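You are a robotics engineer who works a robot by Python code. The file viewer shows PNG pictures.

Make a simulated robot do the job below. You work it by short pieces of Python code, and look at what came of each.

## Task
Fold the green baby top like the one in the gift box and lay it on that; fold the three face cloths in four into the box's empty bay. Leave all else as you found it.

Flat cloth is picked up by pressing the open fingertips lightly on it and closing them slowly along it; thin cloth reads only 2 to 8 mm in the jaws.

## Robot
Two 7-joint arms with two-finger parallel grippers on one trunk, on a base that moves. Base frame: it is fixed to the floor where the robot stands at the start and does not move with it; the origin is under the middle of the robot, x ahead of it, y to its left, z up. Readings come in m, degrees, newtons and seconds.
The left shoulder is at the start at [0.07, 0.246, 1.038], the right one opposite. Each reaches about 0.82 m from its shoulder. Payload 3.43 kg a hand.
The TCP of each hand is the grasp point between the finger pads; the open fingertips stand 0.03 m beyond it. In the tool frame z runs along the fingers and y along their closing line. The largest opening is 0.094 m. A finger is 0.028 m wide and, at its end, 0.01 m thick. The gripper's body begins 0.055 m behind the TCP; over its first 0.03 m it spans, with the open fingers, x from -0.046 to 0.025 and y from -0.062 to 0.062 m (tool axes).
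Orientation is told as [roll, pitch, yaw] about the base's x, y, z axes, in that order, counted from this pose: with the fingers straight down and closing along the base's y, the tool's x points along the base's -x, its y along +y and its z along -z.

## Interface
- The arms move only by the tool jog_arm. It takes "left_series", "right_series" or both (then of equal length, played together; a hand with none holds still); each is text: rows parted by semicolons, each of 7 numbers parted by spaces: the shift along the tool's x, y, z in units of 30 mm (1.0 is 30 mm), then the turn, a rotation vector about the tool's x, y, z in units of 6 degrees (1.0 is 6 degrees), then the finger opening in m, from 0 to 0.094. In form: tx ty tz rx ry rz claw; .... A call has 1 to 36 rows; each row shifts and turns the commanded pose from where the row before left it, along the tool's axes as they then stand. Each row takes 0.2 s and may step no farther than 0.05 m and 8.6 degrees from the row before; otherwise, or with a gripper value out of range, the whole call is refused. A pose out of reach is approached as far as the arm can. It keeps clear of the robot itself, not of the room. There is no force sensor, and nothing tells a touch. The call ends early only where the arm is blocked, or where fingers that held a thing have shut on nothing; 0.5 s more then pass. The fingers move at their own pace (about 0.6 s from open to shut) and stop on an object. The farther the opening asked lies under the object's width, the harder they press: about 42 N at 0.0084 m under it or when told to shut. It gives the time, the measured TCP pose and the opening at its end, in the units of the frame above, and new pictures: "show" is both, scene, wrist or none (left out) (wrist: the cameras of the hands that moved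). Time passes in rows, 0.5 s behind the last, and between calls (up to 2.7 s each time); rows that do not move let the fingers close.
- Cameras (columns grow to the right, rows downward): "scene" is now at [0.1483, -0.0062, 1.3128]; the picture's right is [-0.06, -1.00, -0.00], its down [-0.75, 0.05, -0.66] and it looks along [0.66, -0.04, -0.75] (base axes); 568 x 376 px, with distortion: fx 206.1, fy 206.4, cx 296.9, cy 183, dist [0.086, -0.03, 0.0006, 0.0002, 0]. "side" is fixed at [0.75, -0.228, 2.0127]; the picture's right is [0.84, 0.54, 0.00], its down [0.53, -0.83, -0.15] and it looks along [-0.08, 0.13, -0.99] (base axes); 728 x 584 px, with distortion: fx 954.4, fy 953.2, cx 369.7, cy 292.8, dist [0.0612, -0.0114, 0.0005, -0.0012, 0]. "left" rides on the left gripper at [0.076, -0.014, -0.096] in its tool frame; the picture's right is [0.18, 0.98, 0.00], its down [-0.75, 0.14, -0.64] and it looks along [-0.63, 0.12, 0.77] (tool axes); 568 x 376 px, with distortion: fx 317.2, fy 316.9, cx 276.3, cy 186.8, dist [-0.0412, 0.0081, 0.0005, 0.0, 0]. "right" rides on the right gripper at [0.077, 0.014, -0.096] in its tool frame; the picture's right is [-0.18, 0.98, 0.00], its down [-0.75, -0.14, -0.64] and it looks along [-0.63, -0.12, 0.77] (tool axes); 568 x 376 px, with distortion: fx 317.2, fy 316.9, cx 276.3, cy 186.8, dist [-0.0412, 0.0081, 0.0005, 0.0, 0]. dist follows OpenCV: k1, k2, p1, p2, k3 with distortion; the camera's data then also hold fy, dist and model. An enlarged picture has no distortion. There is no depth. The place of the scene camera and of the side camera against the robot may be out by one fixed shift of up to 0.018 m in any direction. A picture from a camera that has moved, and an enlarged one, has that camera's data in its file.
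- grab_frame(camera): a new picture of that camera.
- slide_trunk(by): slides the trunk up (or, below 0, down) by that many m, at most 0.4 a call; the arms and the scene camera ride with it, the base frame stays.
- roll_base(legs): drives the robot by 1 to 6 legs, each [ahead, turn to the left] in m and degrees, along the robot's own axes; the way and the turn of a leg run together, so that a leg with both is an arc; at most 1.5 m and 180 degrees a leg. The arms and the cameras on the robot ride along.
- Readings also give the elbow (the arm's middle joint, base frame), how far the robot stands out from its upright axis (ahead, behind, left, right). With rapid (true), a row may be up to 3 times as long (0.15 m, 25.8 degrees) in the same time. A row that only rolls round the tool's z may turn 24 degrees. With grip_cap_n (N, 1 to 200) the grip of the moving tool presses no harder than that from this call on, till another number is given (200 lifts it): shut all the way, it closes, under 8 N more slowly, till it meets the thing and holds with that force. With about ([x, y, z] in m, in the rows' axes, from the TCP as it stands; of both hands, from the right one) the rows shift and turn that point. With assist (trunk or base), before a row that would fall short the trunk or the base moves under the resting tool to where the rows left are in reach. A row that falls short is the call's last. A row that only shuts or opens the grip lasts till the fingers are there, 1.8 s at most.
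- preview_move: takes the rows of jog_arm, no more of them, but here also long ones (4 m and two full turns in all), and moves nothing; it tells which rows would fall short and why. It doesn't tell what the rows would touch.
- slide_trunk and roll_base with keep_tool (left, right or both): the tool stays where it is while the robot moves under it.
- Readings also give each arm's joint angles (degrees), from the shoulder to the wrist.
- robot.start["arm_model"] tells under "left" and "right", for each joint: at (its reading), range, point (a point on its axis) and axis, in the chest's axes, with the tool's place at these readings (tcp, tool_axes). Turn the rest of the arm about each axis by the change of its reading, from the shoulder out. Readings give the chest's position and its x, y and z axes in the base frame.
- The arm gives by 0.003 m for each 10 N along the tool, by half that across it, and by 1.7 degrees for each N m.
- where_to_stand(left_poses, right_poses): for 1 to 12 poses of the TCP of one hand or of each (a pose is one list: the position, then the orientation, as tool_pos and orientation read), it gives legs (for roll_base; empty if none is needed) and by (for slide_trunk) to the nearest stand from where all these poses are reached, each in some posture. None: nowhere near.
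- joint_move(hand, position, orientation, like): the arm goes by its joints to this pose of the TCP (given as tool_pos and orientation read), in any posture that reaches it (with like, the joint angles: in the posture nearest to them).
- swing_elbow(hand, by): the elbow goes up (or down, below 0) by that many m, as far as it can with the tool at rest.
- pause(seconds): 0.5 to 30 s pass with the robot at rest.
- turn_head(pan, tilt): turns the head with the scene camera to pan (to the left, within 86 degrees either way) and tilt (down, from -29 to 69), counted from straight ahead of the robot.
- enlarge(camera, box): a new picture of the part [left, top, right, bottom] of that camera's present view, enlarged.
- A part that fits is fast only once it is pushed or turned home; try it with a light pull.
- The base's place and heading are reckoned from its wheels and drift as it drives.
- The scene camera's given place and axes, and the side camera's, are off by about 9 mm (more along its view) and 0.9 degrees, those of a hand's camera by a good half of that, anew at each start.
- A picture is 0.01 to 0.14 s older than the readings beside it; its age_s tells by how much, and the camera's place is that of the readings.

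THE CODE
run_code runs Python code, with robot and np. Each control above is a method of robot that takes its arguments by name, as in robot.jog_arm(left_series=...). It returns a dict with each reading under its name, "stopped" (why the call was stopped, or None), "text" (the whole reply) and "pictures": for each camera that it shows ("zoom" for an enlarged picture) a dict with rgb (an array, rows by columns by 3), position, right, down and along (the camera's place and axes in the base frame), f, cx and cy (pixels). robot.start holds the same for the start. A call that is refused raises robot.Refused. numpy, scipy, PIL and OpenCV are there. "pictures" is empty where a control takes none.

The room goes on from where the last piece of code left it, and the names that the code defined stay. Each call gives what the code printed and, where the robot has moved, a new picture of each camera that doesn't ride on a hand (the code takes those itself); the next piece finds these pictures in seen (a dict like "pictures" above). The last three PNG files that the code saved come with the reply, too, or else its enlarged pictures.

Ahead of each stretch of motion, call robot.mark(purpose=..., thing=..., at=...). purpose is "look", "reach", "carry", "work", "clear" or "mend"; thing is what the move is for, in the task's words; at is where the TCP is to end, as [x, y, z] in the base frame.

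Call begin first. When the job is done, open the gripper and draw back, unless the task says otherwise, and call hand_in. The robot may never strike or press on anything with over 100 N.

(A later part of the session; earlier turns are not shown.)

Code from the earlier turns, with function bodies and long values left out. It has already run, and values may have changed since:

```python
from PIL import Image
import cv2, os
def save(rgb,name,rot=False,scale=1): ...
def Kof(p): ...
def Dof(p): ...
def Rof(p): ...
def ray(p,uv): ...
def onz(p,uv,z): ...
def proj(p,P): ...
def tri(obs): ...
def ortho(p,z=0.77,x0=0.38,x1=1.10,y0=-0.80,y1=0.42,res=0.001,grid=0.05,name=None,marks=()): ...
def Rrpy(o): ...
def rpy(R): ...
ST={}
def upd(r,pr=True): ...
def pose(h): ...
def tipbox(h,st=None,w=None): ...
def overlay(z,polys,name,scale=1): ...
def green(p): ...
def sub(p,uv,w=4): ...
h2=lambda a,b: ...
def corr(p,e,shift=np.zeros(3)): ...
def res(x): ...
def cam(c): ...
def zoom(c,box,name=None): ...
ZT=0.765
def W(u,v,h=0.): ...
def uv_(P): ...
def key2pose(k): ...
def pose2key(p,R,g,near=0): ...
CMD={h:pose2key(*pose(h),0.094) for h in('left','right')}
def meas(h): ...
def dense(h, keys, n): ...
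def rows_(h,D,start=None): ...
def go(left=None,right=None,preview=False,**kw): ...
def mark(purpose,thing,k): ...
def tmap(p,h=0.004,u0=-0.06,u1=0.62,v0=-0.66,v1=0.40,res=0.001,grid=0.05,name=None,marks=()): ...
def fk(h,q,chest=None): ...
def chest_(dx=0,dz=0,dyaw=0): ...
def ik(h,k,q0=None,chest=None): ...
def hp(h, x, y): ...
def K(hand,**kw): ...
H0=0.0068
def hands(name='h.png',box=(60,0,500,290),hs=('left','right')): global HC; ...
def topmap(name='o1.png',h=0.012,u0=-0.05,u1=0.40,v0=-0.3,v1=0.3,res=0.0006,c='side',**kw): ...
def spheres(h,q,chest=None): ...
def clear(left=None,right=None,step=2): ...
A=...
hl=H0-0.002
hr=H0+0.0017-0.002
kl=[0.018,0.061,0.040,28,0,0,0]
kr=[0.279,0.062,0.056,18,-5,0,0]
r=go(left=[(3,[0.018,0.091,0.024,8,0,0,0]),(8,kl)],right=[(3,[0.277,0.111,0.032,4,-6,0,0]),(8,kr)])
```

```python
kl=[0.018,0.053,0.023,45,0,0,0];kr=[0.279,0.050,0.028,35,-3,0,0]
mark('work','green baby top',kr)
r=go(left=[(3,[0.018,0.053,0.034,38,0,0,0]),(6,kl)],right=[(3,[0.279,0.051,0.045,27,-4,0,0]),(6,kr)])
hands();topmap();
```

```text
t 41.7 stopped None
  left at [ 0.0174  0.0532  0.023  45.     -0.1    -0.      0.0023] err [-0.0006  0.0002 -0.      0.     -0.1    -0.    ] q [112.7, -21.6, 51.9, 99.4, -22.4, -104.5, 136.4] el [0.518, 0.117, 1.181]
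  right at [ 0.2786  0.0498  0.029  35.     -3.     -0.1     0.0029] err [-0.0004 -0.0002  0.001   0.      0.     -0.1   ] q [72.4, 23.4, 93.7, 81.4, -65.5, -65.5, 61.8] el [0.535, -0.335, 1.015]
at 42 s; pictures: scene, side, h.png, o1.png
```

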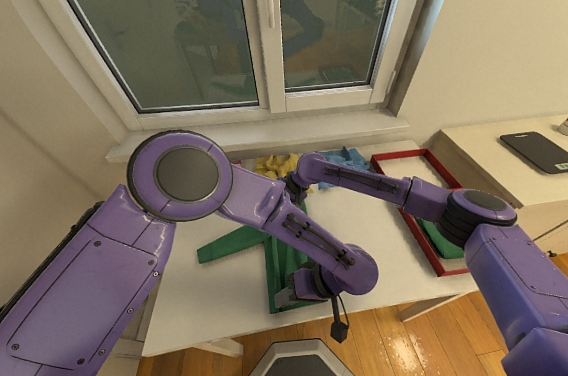

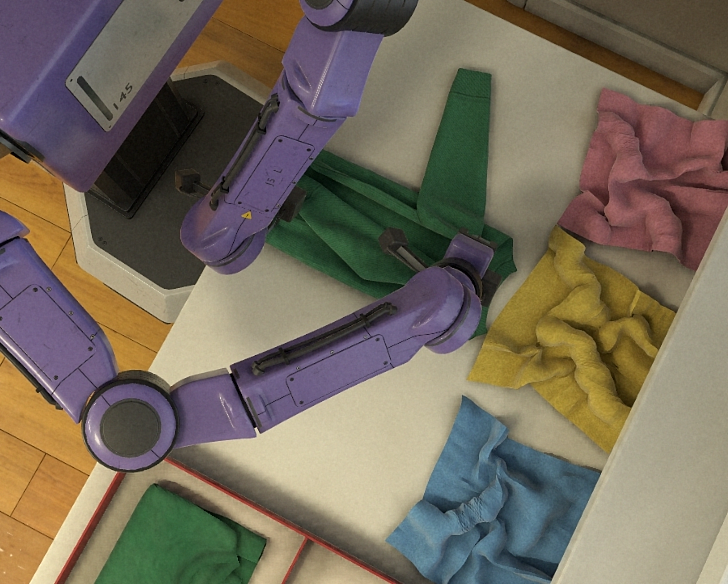

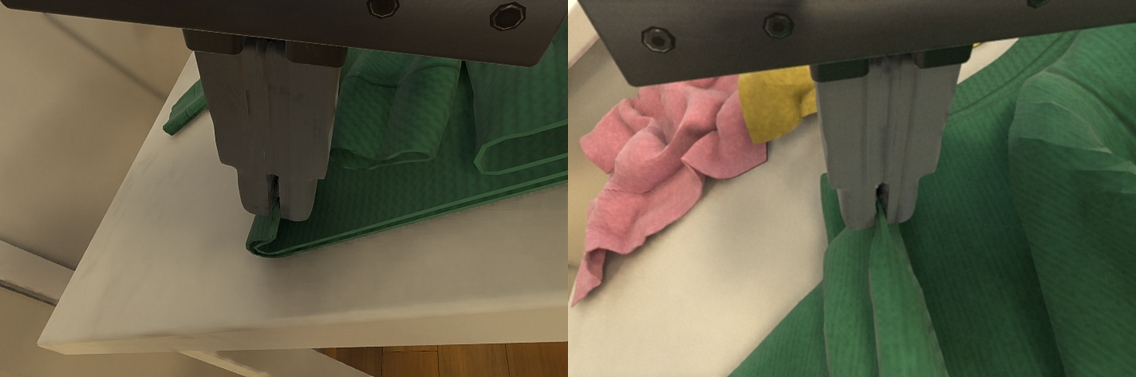

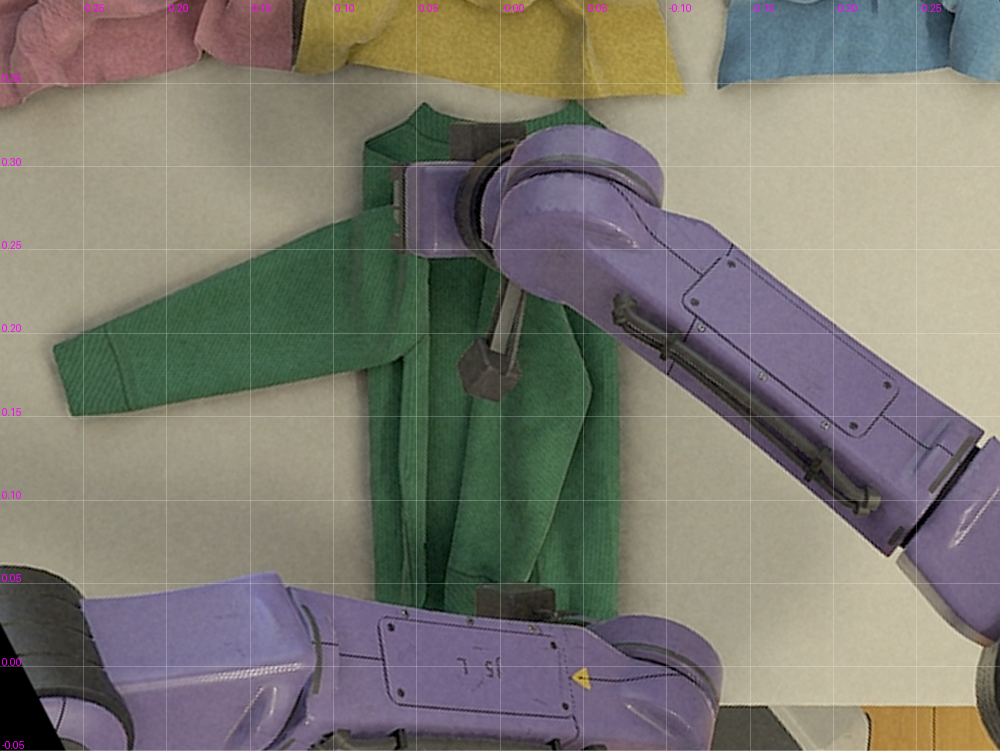

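```python
mark('clear','green baby top',[0.018,0.028,0.045,45,0,0,0.018])
r=go(left=[(1,K('left',dh=0.001,g=0.018)),(2,K('left',dh=0.004,dv=-0.004,g=0.018)),(5,K('left',v=0.028,h=0.046,g=0.018))])
hands('h0.png',hs=('left',))
kc=[0.174,0.246,0.02,0,0,-77,0.03]
A=dict(left=[(3,[0.03,0.04,0.085,36,0,-10,0.025]),(13,[0.155,0.222,0.06,5,0,-67,0.03]),(16,kc)])
clear(**A);r=go(**A,preview=True)
if 'every row' in r['text']:
    mark('reach','green baby top',kc)
    r=go(**A);hands(hs=('left',));topmap()
```

```text
t 43.6 stopped None
  left at [ 0.018   0.0286  0.0461 45.1     0.     -0.1     0.0183] err [ 0.      0.0006  0.0001  0.1     0.     -0.1   ] q [109.9, -20.4, 57.3, 95.5, -19.0, -115.0, 142.6] el [0.523, 0.121, 1.172]
clearance [0.076, 0.086, 0.082, 0.091, 0.117, 0.139, 0.147, 0.152]
left max step [0.03  7.348]
every row is in reach
t 47.6 stopped None
  left at [  0.1731   0.2469   0.0195   0.       0.     -77.1      0.0283] err [-0.0009  0.0009 -0.0005  0.      0.     -0.1   ] q [88.8, 67.5, 75.0, 123.7, -72.2, -91.9, 13.2] el [0.408, 0.502, 1.085]
at 48 s; pictures: scene, side, h0.png, h.png, o1.png
```

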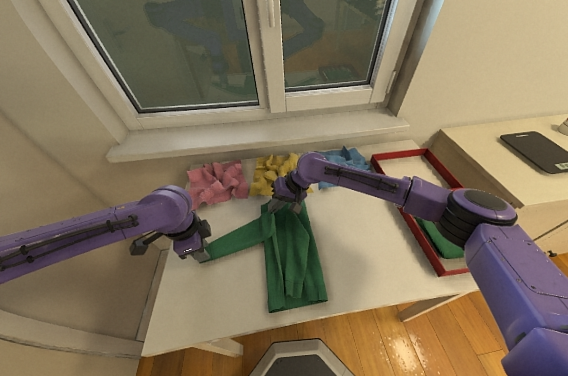

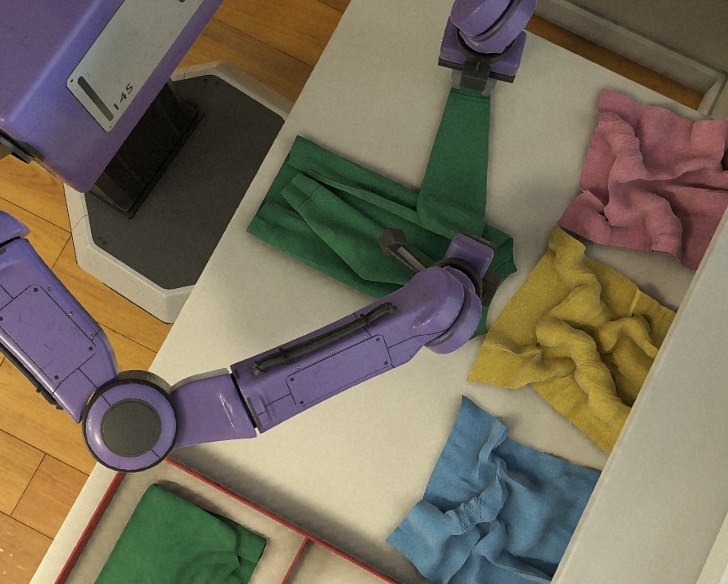

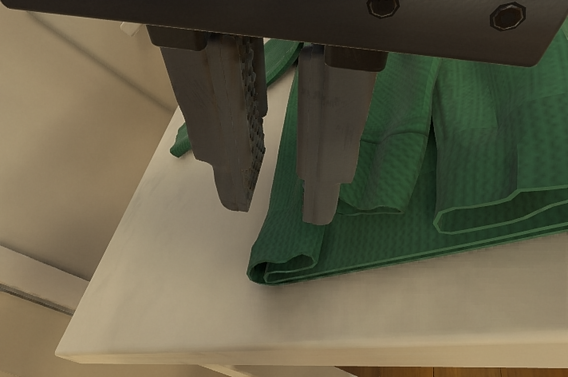

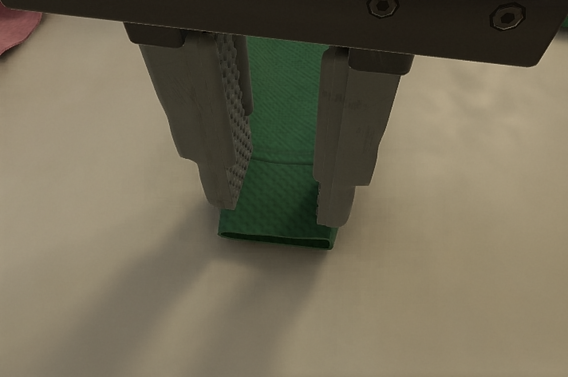

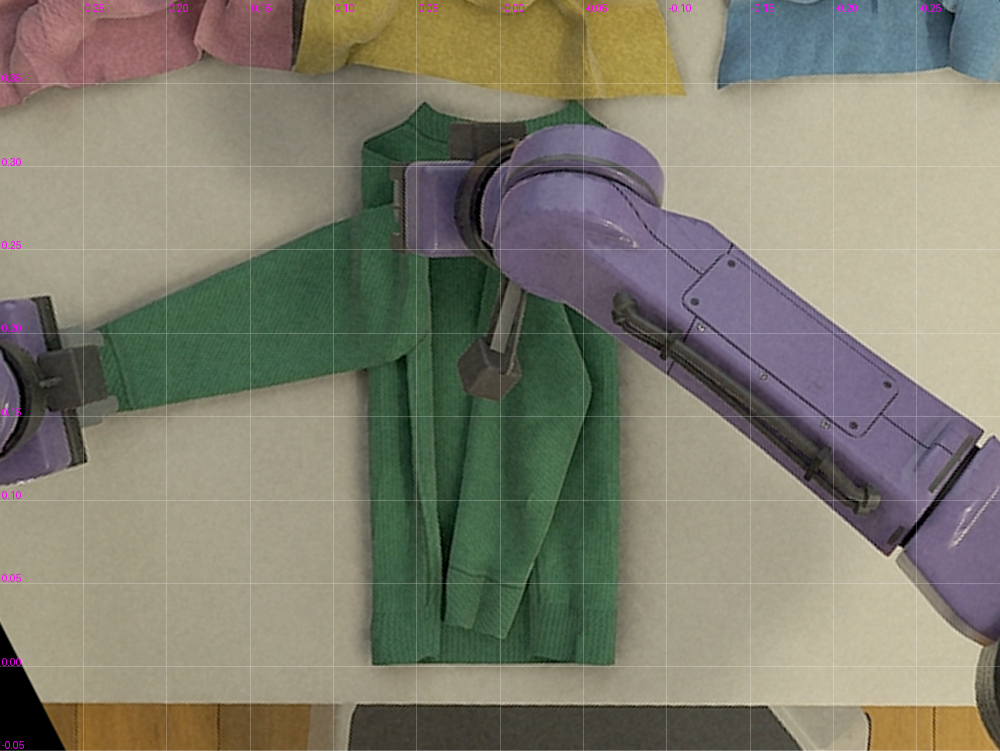

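```python
mark('reach','green baby top',K('left',h=H0))
r=go(left=[(3,K('left',h=H0-0.002)),(4,K('left',h=H0-0.002)),(9,K('left',h=H0-0.002,g=0.012)),(11,K('left',h=H0-0.002,g=0))])
if ST['left_gripper_width']>0.0012:
    ke=[0.033,0.028,0.052,8,0,3,0]
    mark('work','green baby top',ke)
    A=dict(left=[(3,[0.152,0.226,0.045,0,0,-66,0]),(9,[0.064,0.152,0.07,0,4,-33,0]),(15,ke)],right=[(5,K('right')),(13,K('right',v=0.046,h=0.029))])
    clear(**A);r=go(**A,preview=True)
    if 'every row' in r['text']:
        r=go(**A);hands();topmap();
```

```text
t 55.5 stopped None
  left at [  0.1736   0.2471   0.0068   0.1      0.1    -77.1      0.0035] err [-0.0004  0.0011  0.002   0.1     0.1    -0.1   ] q [87.6, 66.8, 74.0, 122.8, -74.5, -89.9, 12.6] el [0.411, 0.5, 1.082]
clearance [0.147, 0.144, 0.144, 0.134, 0.119, 0.095, 0.079, 0.076]
left max step [0.028 7.773]
right max step [0.001 0.   ]
every row is in reach
t 59.1 stopped None
  left at [ 0.0332  0.029   0.0517  7.9    -0.2     2.7     0.0035] err [ 0.0002  0.001  -0.0003 -0.1    -0.2    -0.3   ] q [101.4, 15.3, 70.8, 123.6, -58.6, -93.0, 141.7] el [0.554, 0.294, 1.146]
  right at [ 0.2785  0.0463  0.0294 35.     -2.9    -0.      0.0029] err [-0.0005  0.0003  0.0004  0.      0.1    -0.    ] q [72.3, 23.9, 93.7, 81.6, -65.2, -65.6, 61.3] el [0.534, -0.338, 1.016]
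at 59 s; pictures: scene, side, h.png, o1.png
```

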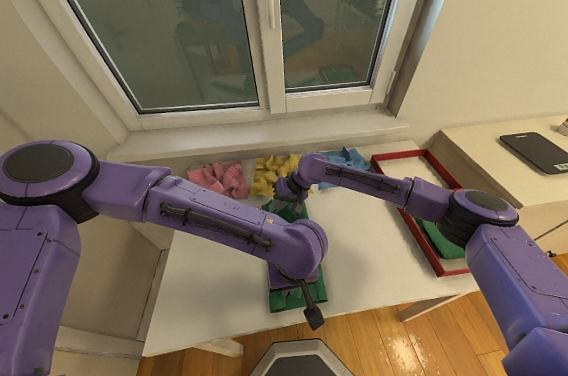

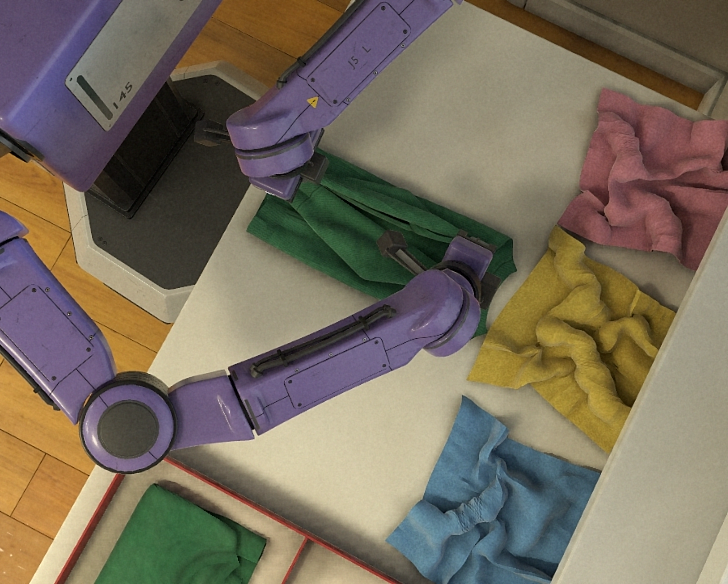

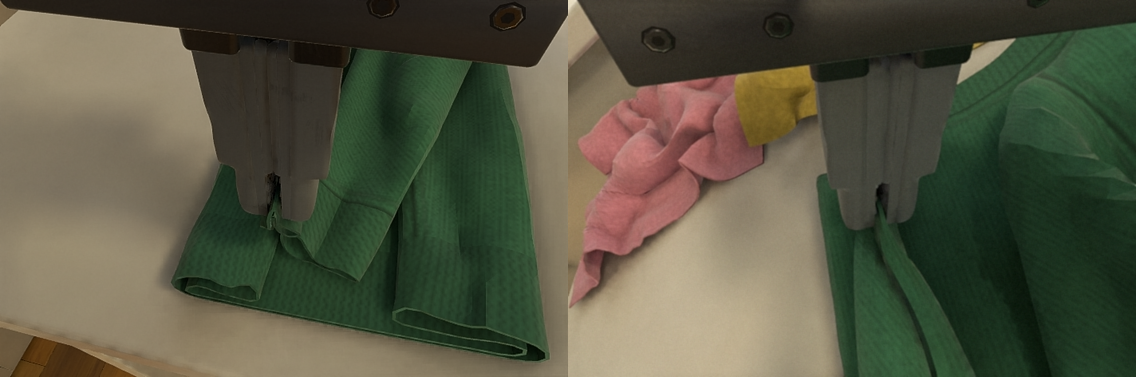

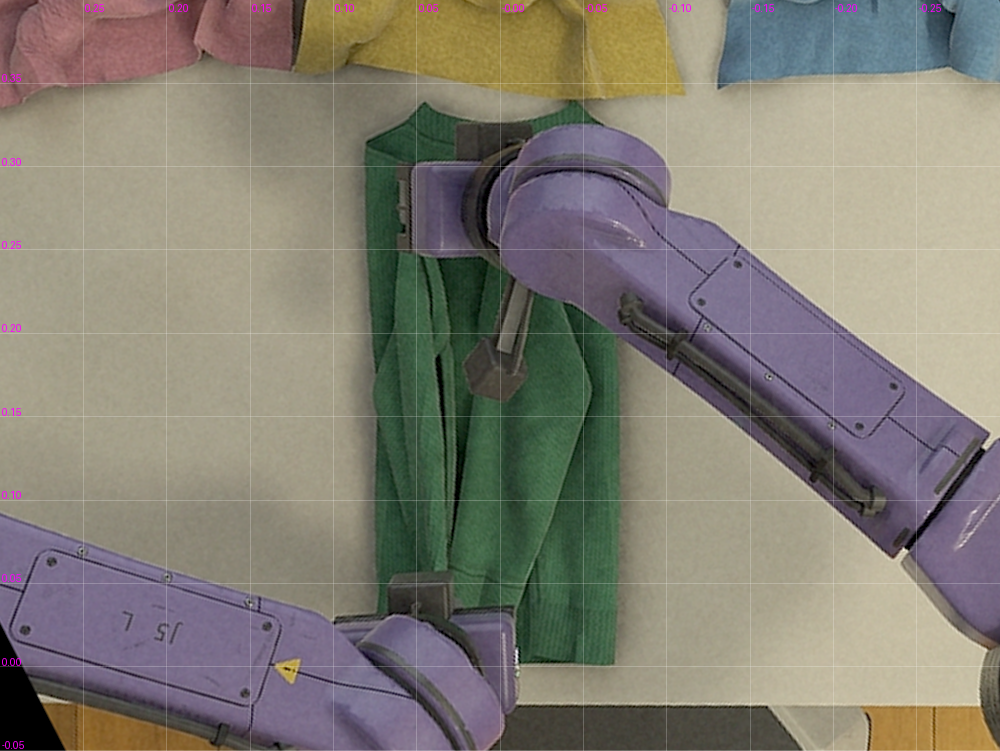

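```python
ke=[0.029,0.036,0.026,35,0,3,0]
mark('work','green baby top',ke)
r=go(left=[(6,ke)],right=[(6,K('right',v=0.043,h=0.025,r=42))])
mark('clear','green baby top',[0.045,0.02,0.075,22,0,3,0.02])
r=go(left=[(1,K('left',g=0.018,dh=0.001)),(2,K('left',g=0.018,dv=-0.003,dh=0.004)),(6,[0.045,0.022,0.08,22,0,3,0.025])],
     right=[(1,K('right',g=0.018,dh=0.001)),(2,K('right',g=0.018,dv=-0.003,dh=0.004)),(6,[0.28,-0.005,0.082,28,0,0,0.025])])
hands()
topmap();
```

```text
t 60.9 stopped None
  left at [ 0.0291  0.0369  0.0262 34.9    -0.1     3.      0.0035] err [ 0.0001  0.0009  0.0002 -0.1    -0.1     0.    ] q [104.0, -8.5, 60.5, 102.7, -33.6, -108.5, 144.5] el [0.548, 0.177, 1.152]
  right at [ 0.2786  0.0433  0.0248 41.9    -2.9     0.      0.0029] err [-0.0004  0.0003 -0.0002 -0.1     0.1     0.    ] q [67.8, 26.3, 97.0, 81.3, -61.6, -61.9, 52.6] el [0.524, -0.349, 0.998]
t 62.8 stopped None
  left at [ 0.0448  0.023   0.0801 22.1     0.      2.9     0.0255] err [-0.0002  0.001   0.0001  0.1     0.     -0.1   ] q [108.4, 3.3, 69.5, 111.1, -37.9, -105.0, 141.8] el [0.55, 0.234, 1.18]
  right at [ 0.2801 -0.0053  0.0825 28.     -0.1    -0.3     0.0248] err [ 0.0001 -0.0003  0.0005 -0.     -0.1    -0.3   ] q [81.0, 28.4, 93.1, 84.4, -56.6, -79.0, 68.7] el [0.536, -0.359, 1.058]
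at 63 s; pictures: scene, side, h.png, o1.png
```

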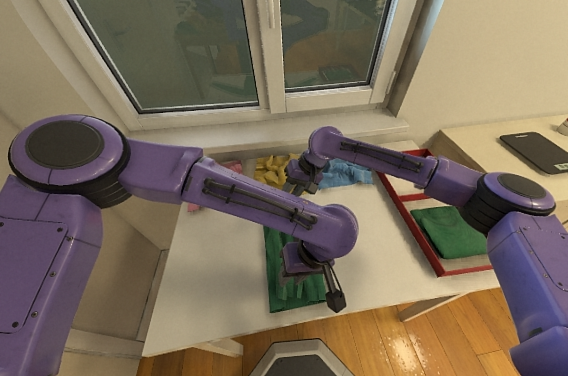

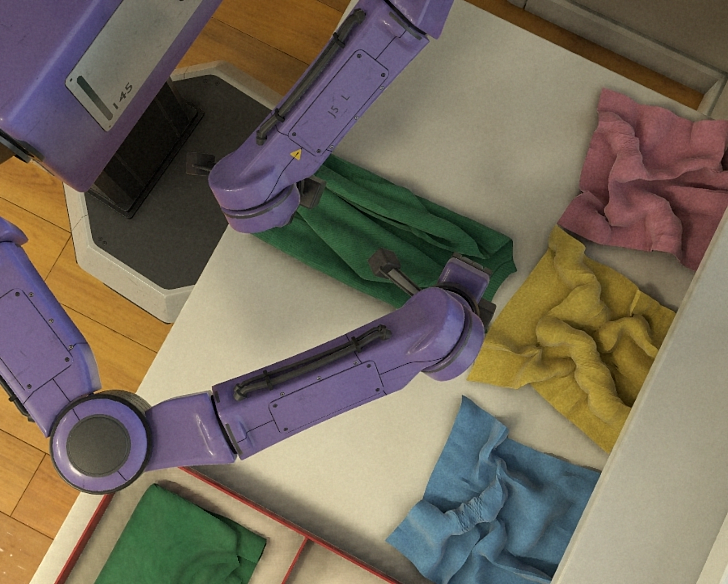

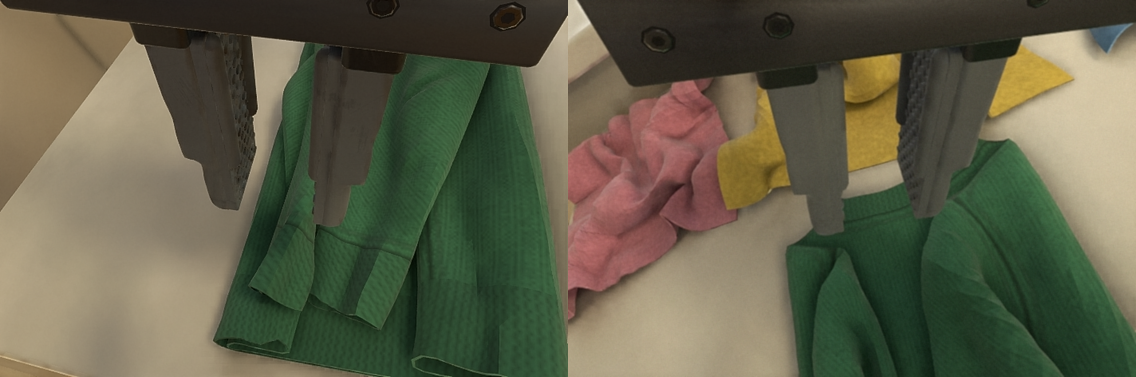

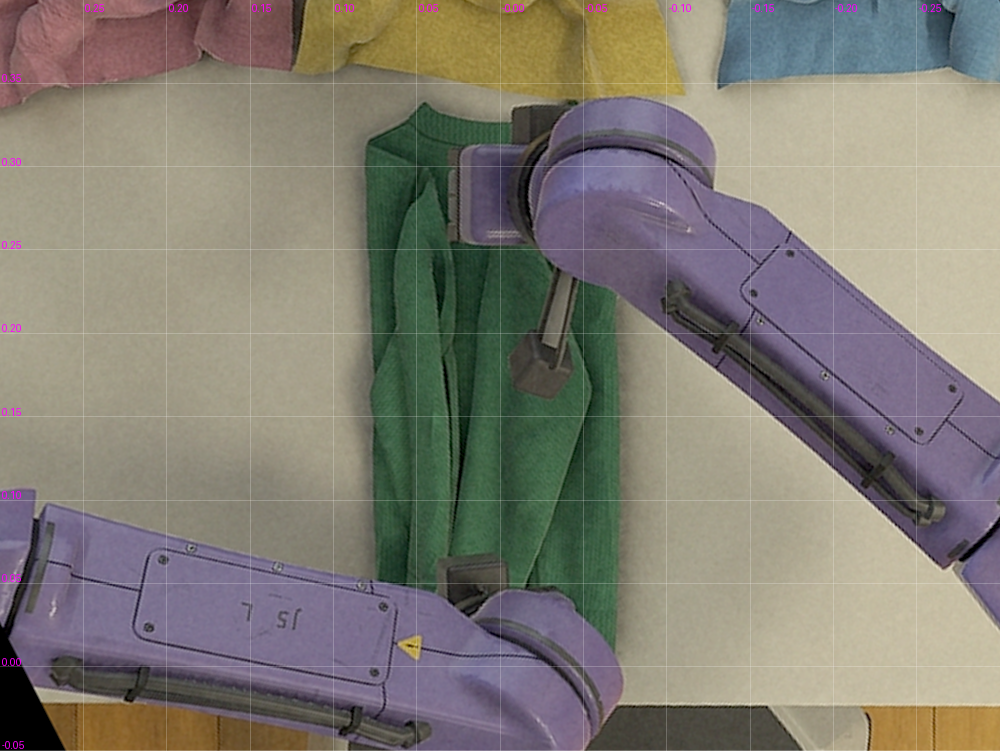

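```python
kl=[0.3155,0.067,0.032,0,-7,-90,0.037];kr=[0.319,-0.065,0.032,0,-7,90,0.028]
A=dict(left=[(5,[0.12,0.08,0.09,12,-3,-25,0.037]),(12,[0.295,0.075,0.065,0,-7,-76,0.037]),(16,kl)],
       right=[(5,[0.295,-0.065,0.08,16,-3,26,0.028]),(12,[0.317,-0.07,0.06,2,-7,77,0.028]),(16,kr)])
clear(**A);r=go(**A,preview=True)
for lean in(10,20,30):
  for h,k in[('left',[0.058,0.067,0.038,lean,-7,-90,0]),('right',[0.058,-0.065,0.038,-lean,-7,90,0]),('left',[0.025,0.067,0.04,lean,-7,-90,0]),('right',[0.025,-0.065,0.04,-lean,-7,90,0])]:
    q,e=ik(h,k,[110,35,60,125,-60,-70,30]);print(lean,h,k[0],np.round(q),round(e,1))
```

```text
clearance [0.095, 0.132, 0.111, 0.078, 0.066, 0.045, 0.033, 0.026]
left max step [0.032 8.729]
right max step [0.015 8.477]
every row is in reach
10 left 0.058 [109.  31.  58. 140. -89. -73.  48.] 0.0
10 right 0.058 [109.  39.  57. 140. -90. -70.  28.] 0.0
10 left 0.025 [112.  25.  57. 143. -90. -71.  56.] 5.2
10 right 0.025 [114.  34.  53. 143. -90. -66.  33.] 13.2
20 left 0.058 [110.  25.  56. 143. -99. -80.  65.] 3.1
20 right 0.058 [ 107.   36.   55.  143. -103.  -75.   42.] 12.3
20 left 0.025 [118.  11.  54. 143. -96. -72.  73.] 19.1
20 right 0.025 [ 106.   30.   56.  143. -101.  -77.   48.] 35.8
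30 left 0.058 [ 112.   13.   53.  143. -103.  -87.   83.] 12.1
30 right 0.058 [ 100.   31.   56.  143. -114.  -87.   56.] 29.7
30 left 0.025 [118.  -0.  54. 143. -98. -84.  92.] 24.4
30 right 0.025 [  96.   26.   57.  143. -110.  -95.   64.] 50.8
at 63 s; pictures: scene, side
```

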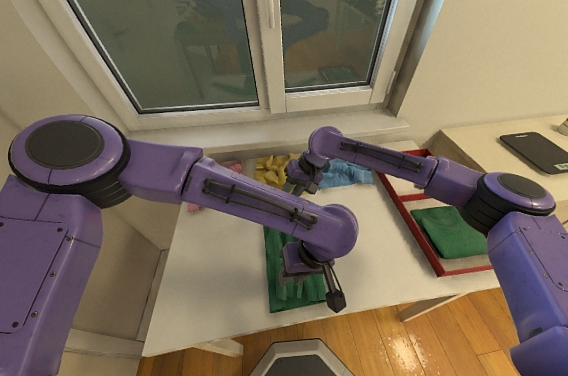

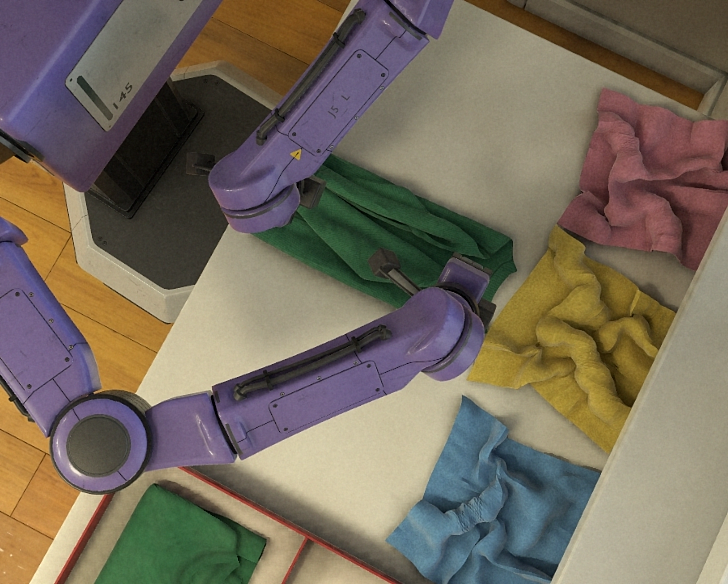

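```python
for lean in(20,30):
  for h,k in[('left',[0.058,0.067,0.038,lean,-7,-90,0]),('right',[0.058,-0.065,0.038,-lean,-7,90,0]),('right',[0.025,-0.065,0.04,-lean,-7,90,0]),('right',[0.319,-0.065,0.006,0,-7,90,0])]:
    q,e=ik(h,k,[110,35,60,125,-60,-70,30],chest_(0,0.12));print(lean,h,k[0],np.round(q),round(e,1))
mark('reach','green baby top',kl)
r=upd(robot.slide_trunk(by=0.12,keep_tool='both'))
for h in CMD: print(meas(h)-CMD[h])
```

```text
20 left 0.058 [  85.   24.   50.  131. -122.  -83.   66.] 0.0
20 right 0.058 [  86.   34.   49.  132. -129.  -73.   46.] 0.0
20 right 0.025 [  84.   33.   47.  137. -131.  -78.   52.] 0.0
20 right 0.319 [ 77.   9.  68.  51. -60. -69. -36.] 0.0
30 left 0.058 [  82.   19.   47.  131. -127.  -97.   80.] 0.0
30 right 0.058 [  83.   31.   45.  134. -140.  -84.   60.] 0.0
30 right 0.025 [  81.   30.   43.  138. -141.  -91.   66.] 0.0
30 right 0.319 [ 77.   9.  68.  51. -60. -69. -36.] 0.0
t 65.2 stopped None
  left [0.5038, -0.002, 0.8719] [22.3, 0.0, 8.5] w 0.0255 q [92.3, -1.0, 60.2, 103.1, -56.5, -97.3, 140.1] el [0.56, 0.214, 1.215]
  right [0.7403, -0.0099, 0.8736] [28.0, 0.0, 5.5] w 0.0248 q [68.6, 24.3, 91.6, 75.3, -66.3, -69.2, 57.8] el [0.528, -0.339, 1.119]
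  base [0.2017, -0.0034, -0.1] chest [0.2007, -0.0008, 1.2183]
[ 0.0001  0.0013 -0.0009  0.3     0.     -0.1     0.0005]
[ 0.0003  0.      0.0001  0.      0.     -0.1    -0.0002]
at 65 s; pictures: scene, side
```

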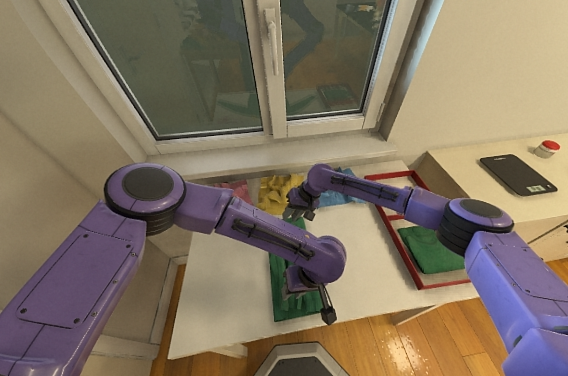

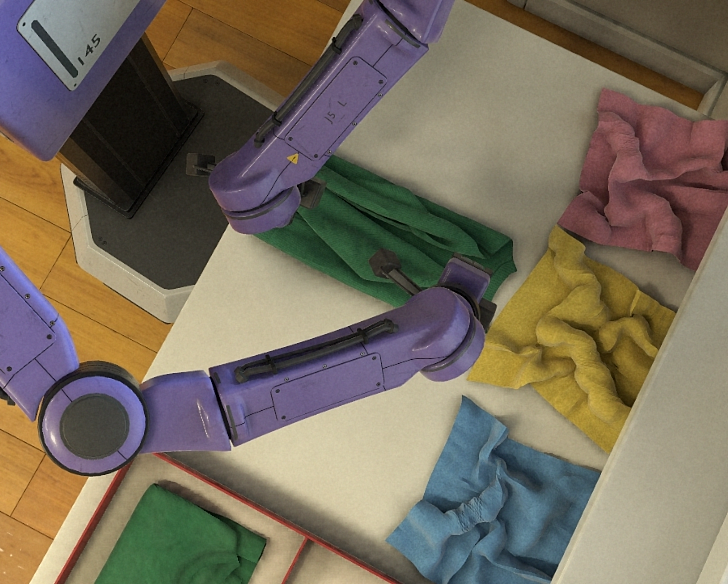

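```python
A=dict(left=[(5,[0.12,0.08,0.09,13,-3,-23,0.037]),(13,[0.295,0.075,0.065,0,-7,-77,0.037]),(17,kl)],
       right=[(5,[0.295,-0.065,0.08,17,-3,25,0.028]),(13,[0.317,-0.07,0.06,2,-7,78,0.028]),(17,kr)])
r=go(**A,preview=True)
if 'every row' in r['text']:
    mark('reach','green baby top',kl)
    r=go(**A);hands(box=(100,0,460,270));topmap()
```

```text
left max step [0.028 8.148]
right max step [0.016 7.725]
every row is in reach
t 69.1 stopped None
  left at [  0.3151   0.0683   0.0313  -0.1     -6.9    -89.8      0.0374] err [-0.0004  0.0013 -0.0007 -0.1     0.1     0.2   ] q [74.9, 21.3, 78.1, 68.0, -71.8, -74.7, -15.6] el [0.54, 0.324, 1.139]
  right at [ 0.3188 -0.0645  0.0321  0.     -6.8    89.9     0.0278] err [-0.0002  0.0005  0.0001  0.      0.2    -0.1   ] q [67.5, 13.1, 92.0, 56.2, -76.8, -84.5, -27.8] el [0.538, -0.284, 1.108]
at 69 s; pictures: scene, side, h.png, o1.png
```

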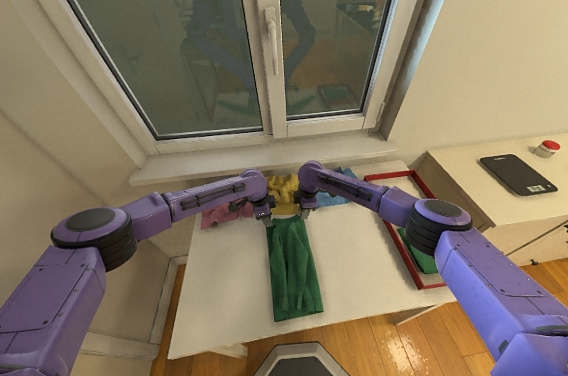

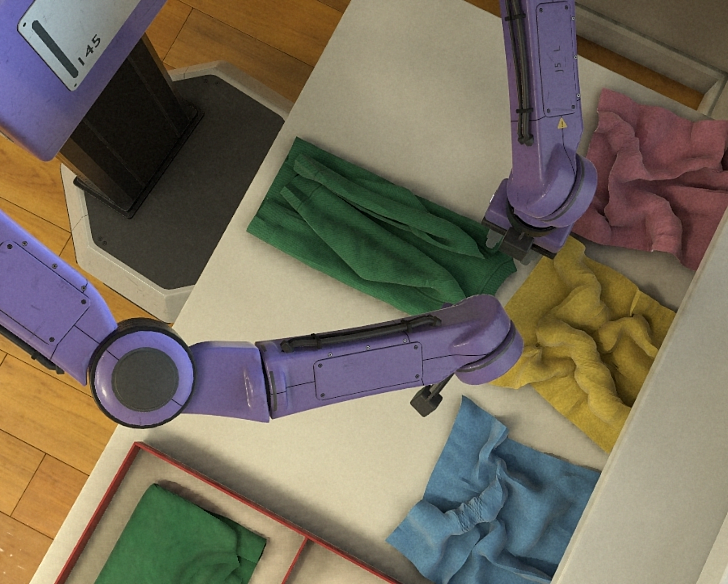

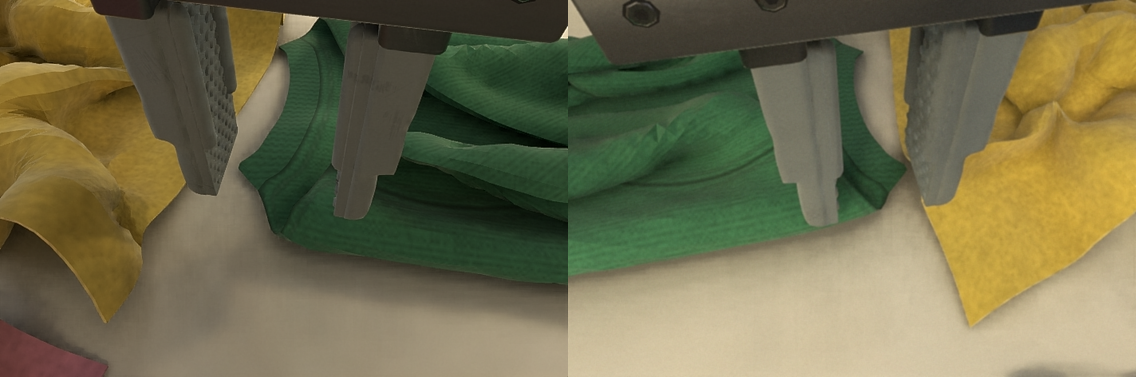

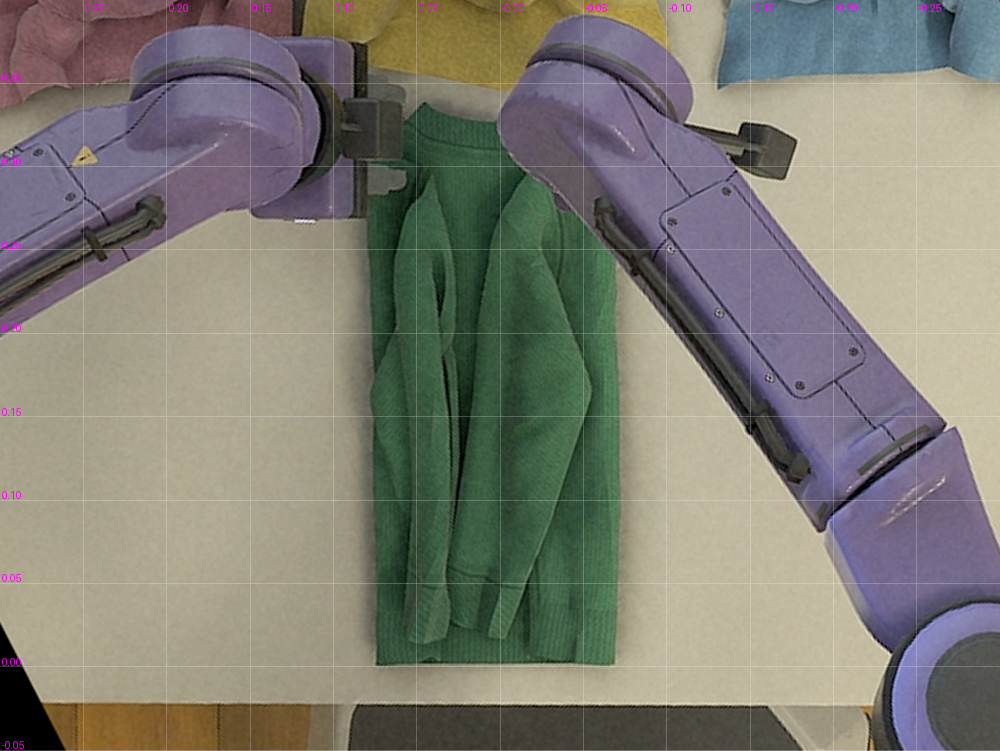

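```python
def foot(k,hh=0.009):
    p,R=key2pose(k);w=k[6];P=np.array([p+R@np.array([sx*0.014,sy*(w/2+t),0.03]) for sy in(-1,1) for sx,t in[(-1,0),(1,0),(1,0.009),(-1,0.009)]]);P[:,2]=ZT+hh
    return [P[:4],P[4:]]
def showfoot(ks,name='f.png',hh=0.009,box=(100,0,460,270)):
    ims=[]
    for h,k in ks.items():
        z=zoom(h,box);overlay(z,foot(k,hh),'tmp.png');ims.append(np.array(Image.open('tmp.png'))[::-1,::-1])
    os.remove('tmp.png');save(np.hstack(ims),name)
kl2=K('left',u=0.313,v=0.066,g=0.036);kr2=K('right',u=0.318,v=-0.061,g=0.03)
showfoot({'left':kl2,'right':kr2})
```

```text
at 69 s; pictures: f.png
```

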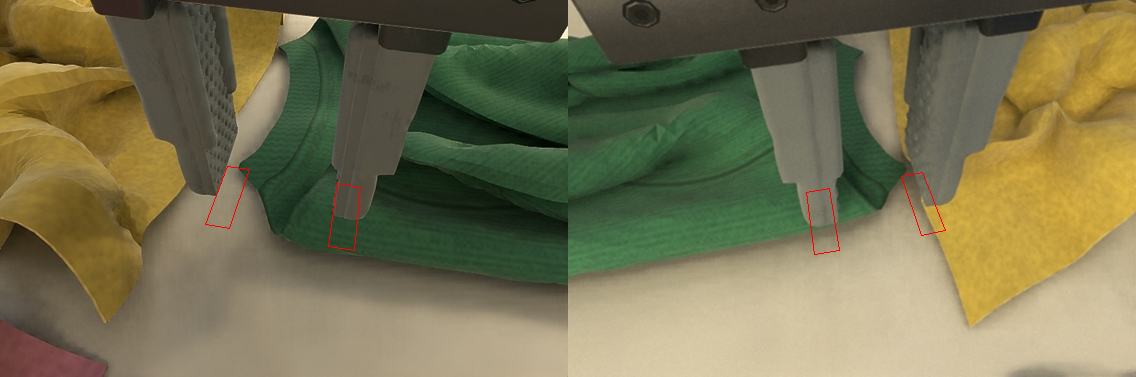

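```python
hh=H0+0.0017-0.002
a=[0.314,0.066,hh,0,-7,-90,0.036];b=[0.3162,-0.059,hh,0,-7,90,0.028]
def pinch(k,du=0,dv=0,t0=4,n=5):
    k=np.array(k,float);k1=k.copy();k2=k.copy();f=(k[6]-0.012)/(k[6]-0.003)
    k1[0]+=du*f;k1[1]+=dv*f;k1[6]=0.012;k2[0]+=du;k2[1]+=dv;k2[6]=0
    return [(t0,k),(t0+1,k),(t0+1+n,k1),(t0+3+n,k2)]
mark('reach','green baby top',a)
r=go(left=pinch(a,du=-0.016),right=pinch(b,du=-0.013))
hands(box=(100,0,460,270));topmap();
```

```text
t 72.5 stopped None
  left at [  0.2989   0.0672   0.009    0.2     -6.9    -89.8      0.002 ] err [0.0009 0.0012 0.0025 0.2    0.1    0.2   ] q [72.9, 21.9, 77.0, 70.1, -75.4, -71.6, -14.2] el [0.536, 0.327, 1.129]
  right at [ 0.3043 -0.0579  0.0085 -0.2    -7.4    89.9     0.    ] err [ 0.0011  0.0011  0.002  -0.2    -0.4    -0.1   ] q [65.9, 13.6, 89.6, 57.9, -78.5, -80.2, -27.7] el [0.534, -0.287, 1.099]
at 73 s; pictures: scene, side, h.png, o1.png
```

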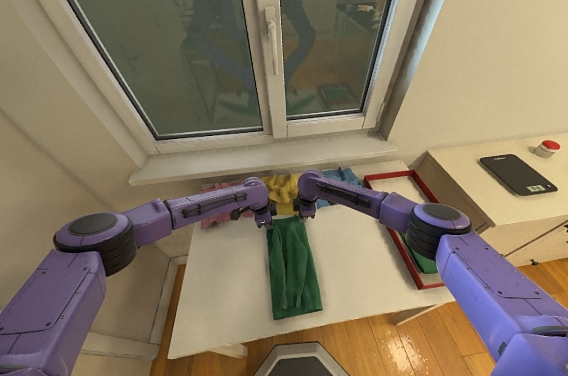

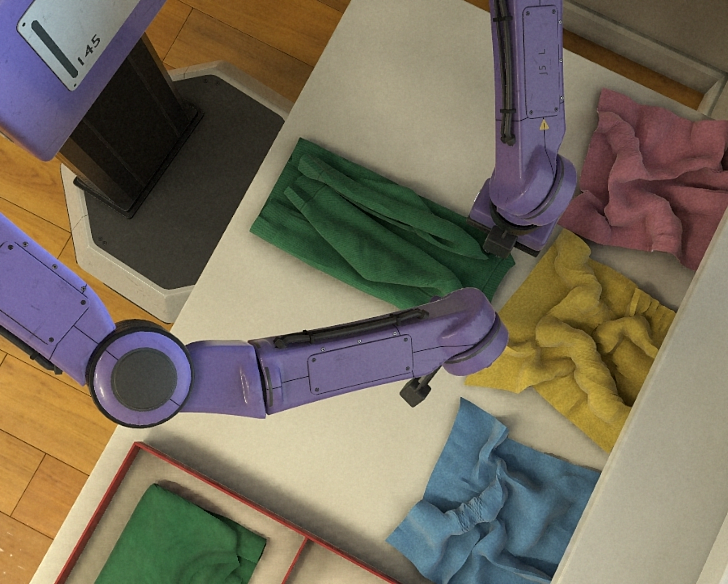

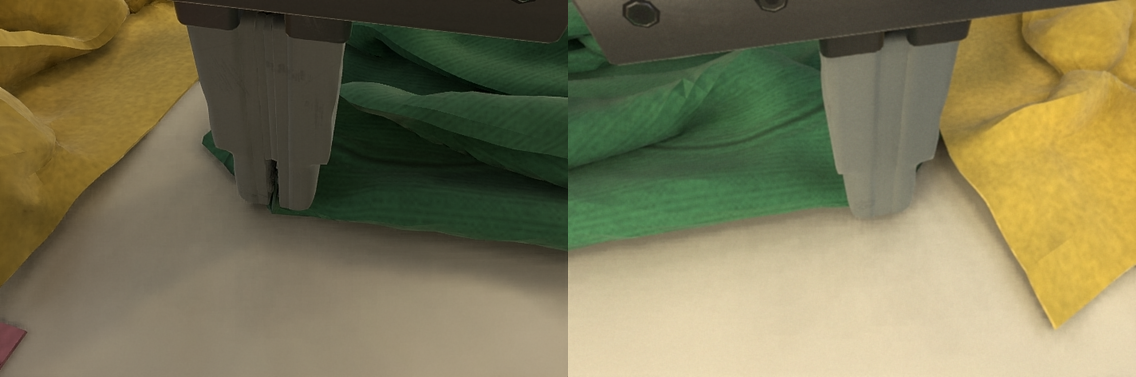

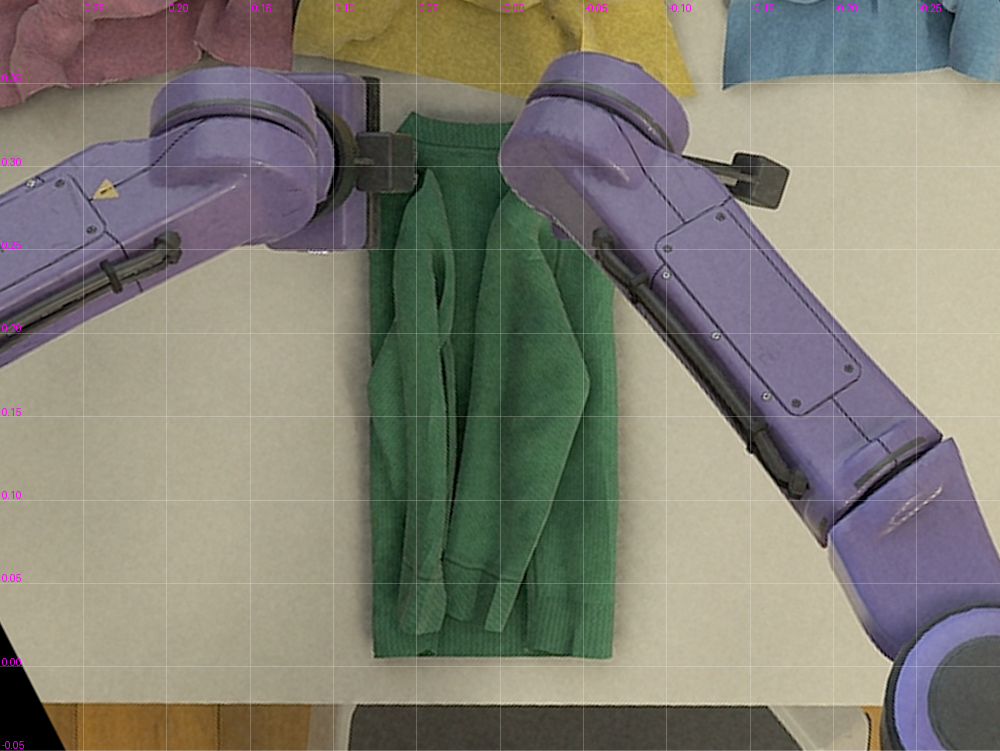

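```python
k=K('right',u=0.312,v=-0.054,h=0.028,g=0.04,p=-4)
mark('mend','green baby top',k)
r=go(right=[(2,K('right',h=0.02)),(5,k)])
showfoot({'right':k})
```

```text
t 73.9 stopped None
  right at [ 0.3117 -0.0537  0.0288 -0.2    -4.2    89.9     0.04  ] err [-0.0003  0.0003  0.0008 -0.2    -0.2    -0.1   ] q [67.9, 11.2, 90.0, 56.6, -78.2, -85.2, -24.2] el [0.539, -0.275, 1.109]
at 74 s; pictures: scene, side, f.png
```

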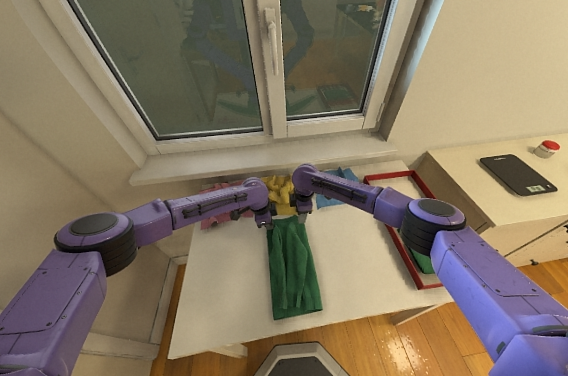

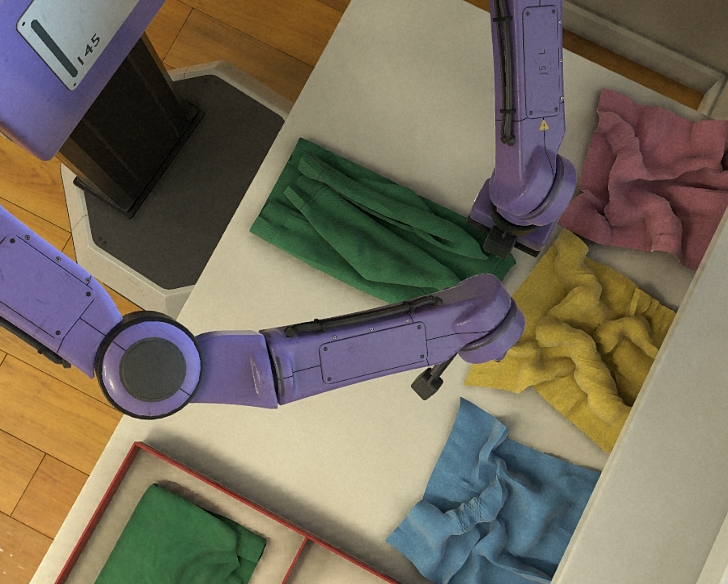

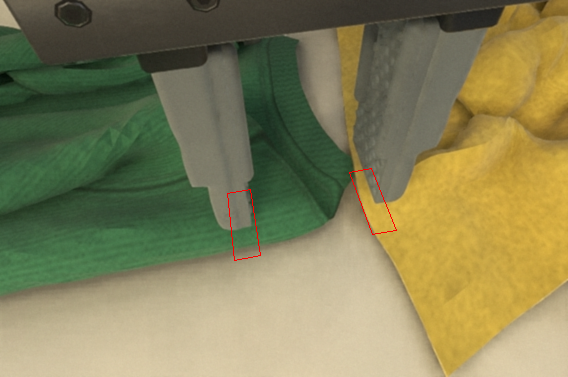

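```python
b=[0.306,-0.051,H0-0.002,0,-1,90,0.032]
showfoot({'right':np.array(b)})
clear(right=pinch(b,du=-0.011))
mark('mend','green baby top',b)
r=go(right=pinch(b,du=-0.011,t0=4,n=6))
hands(box=(100,0,460,270))
```

```text
clearance [0.004, -0.0, -0.0, -0.001, -0.001, -0.001]
t 77.5 stopped None
  right at [ 0.2966 -0.0496  0.0092 -0.3    -1.     90.      0.0022] err [ 0.0016  0.0014  0.0044 -0.3     0.      0.    ] q [66.8, 10.2, 87.6, 57.9, -81.2, -85.1, -20.5] el [0.537, -0.27, 1.102]
at 78 s; pictures: scene, side, f.png, h.png
```

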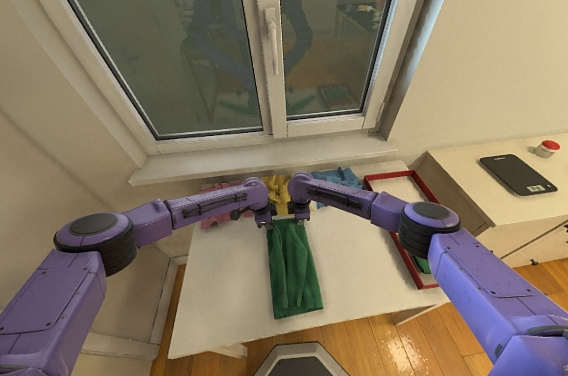

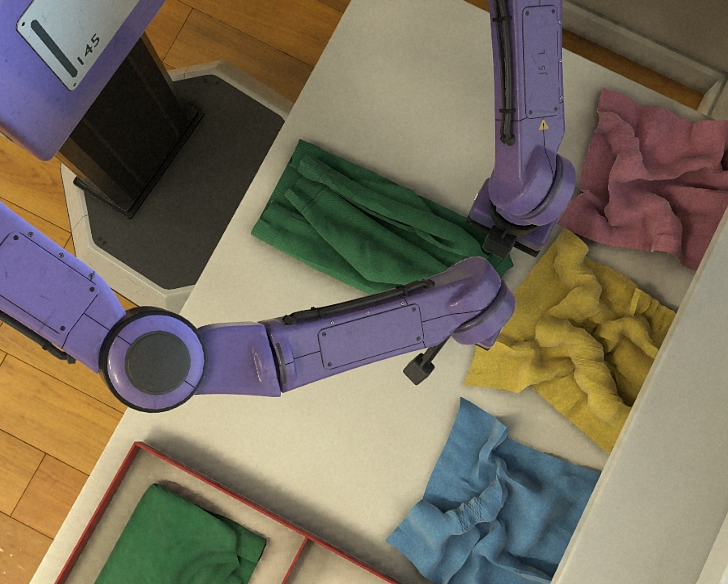

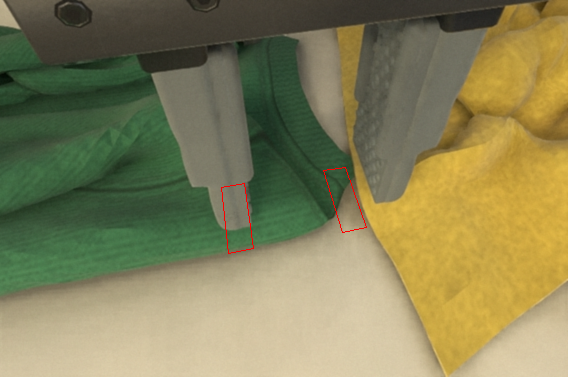

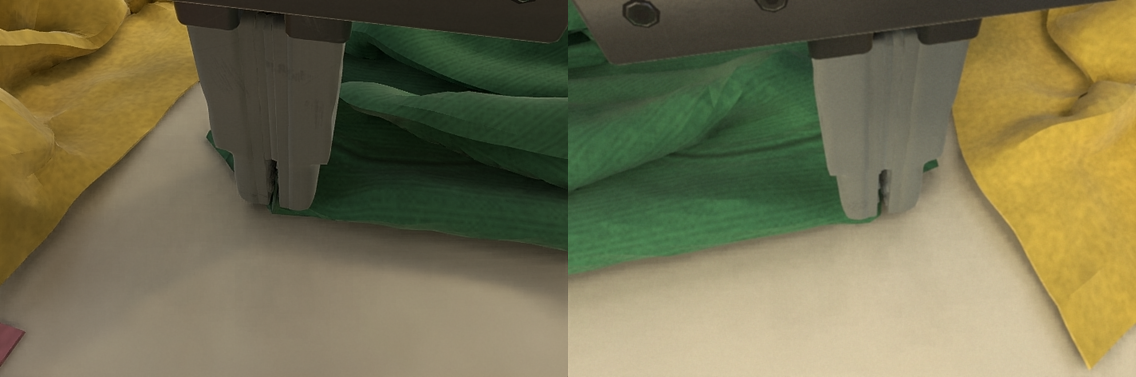

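```python
vl,vr=0.067,-0.052
def arc(v,s,pts): return [(t,[u,v,h,s*l,-7,-s*90,0]) for t,u,h,l in pts]
pts=[(3,0.289,0.04,0),(7,0.25,0.092,2),(12,0.175,0.122,10)]
A=dict(left=arc(vl,1,pts),right=arc(vr,-1,pts))
clear(**A);r=go(**A,preview=True)
if 'every row' in r['text']:
    mark('work','green baby top',A['left'][-1][1])
    r=go(**A);hands(box=(0,0,568,300));zoom('scene',[245,215,355,325],'z.png');topmap()
```

```text
clearance [0.009, 0.012, 0.012, 0.012, 0.012, 0.012]
left max step [0.021 2.109]
right max step [0.021 2.698]
every row is in reach
t 80.4 stopped None
  left at [  0.1744   0.068    0.1218   9.7     -7.2    -90.1      0.0018] err [-0.0006  0.001  -0.0002 -0.3    -0.2    -0.1   ] q [87.3, 38.6, 72.7, 118.8, -88.9, -79.5, 24.2] el [0.514, 0.404, 1.197]
  right at [ 0.1753 -0.0519  0.1228 -9.7    -7.     90.2     0.0022] err [0.0003 0.0001 0.0008 0.3    0.     0.2   ] q [74.4, 37.7, 86.8, 114.4, -88.2, -88.2, 10.1] el [0.508, -0.401, 1.149]
at 81 s; pictures: scene, side, h.png, z.png, o1.png
```

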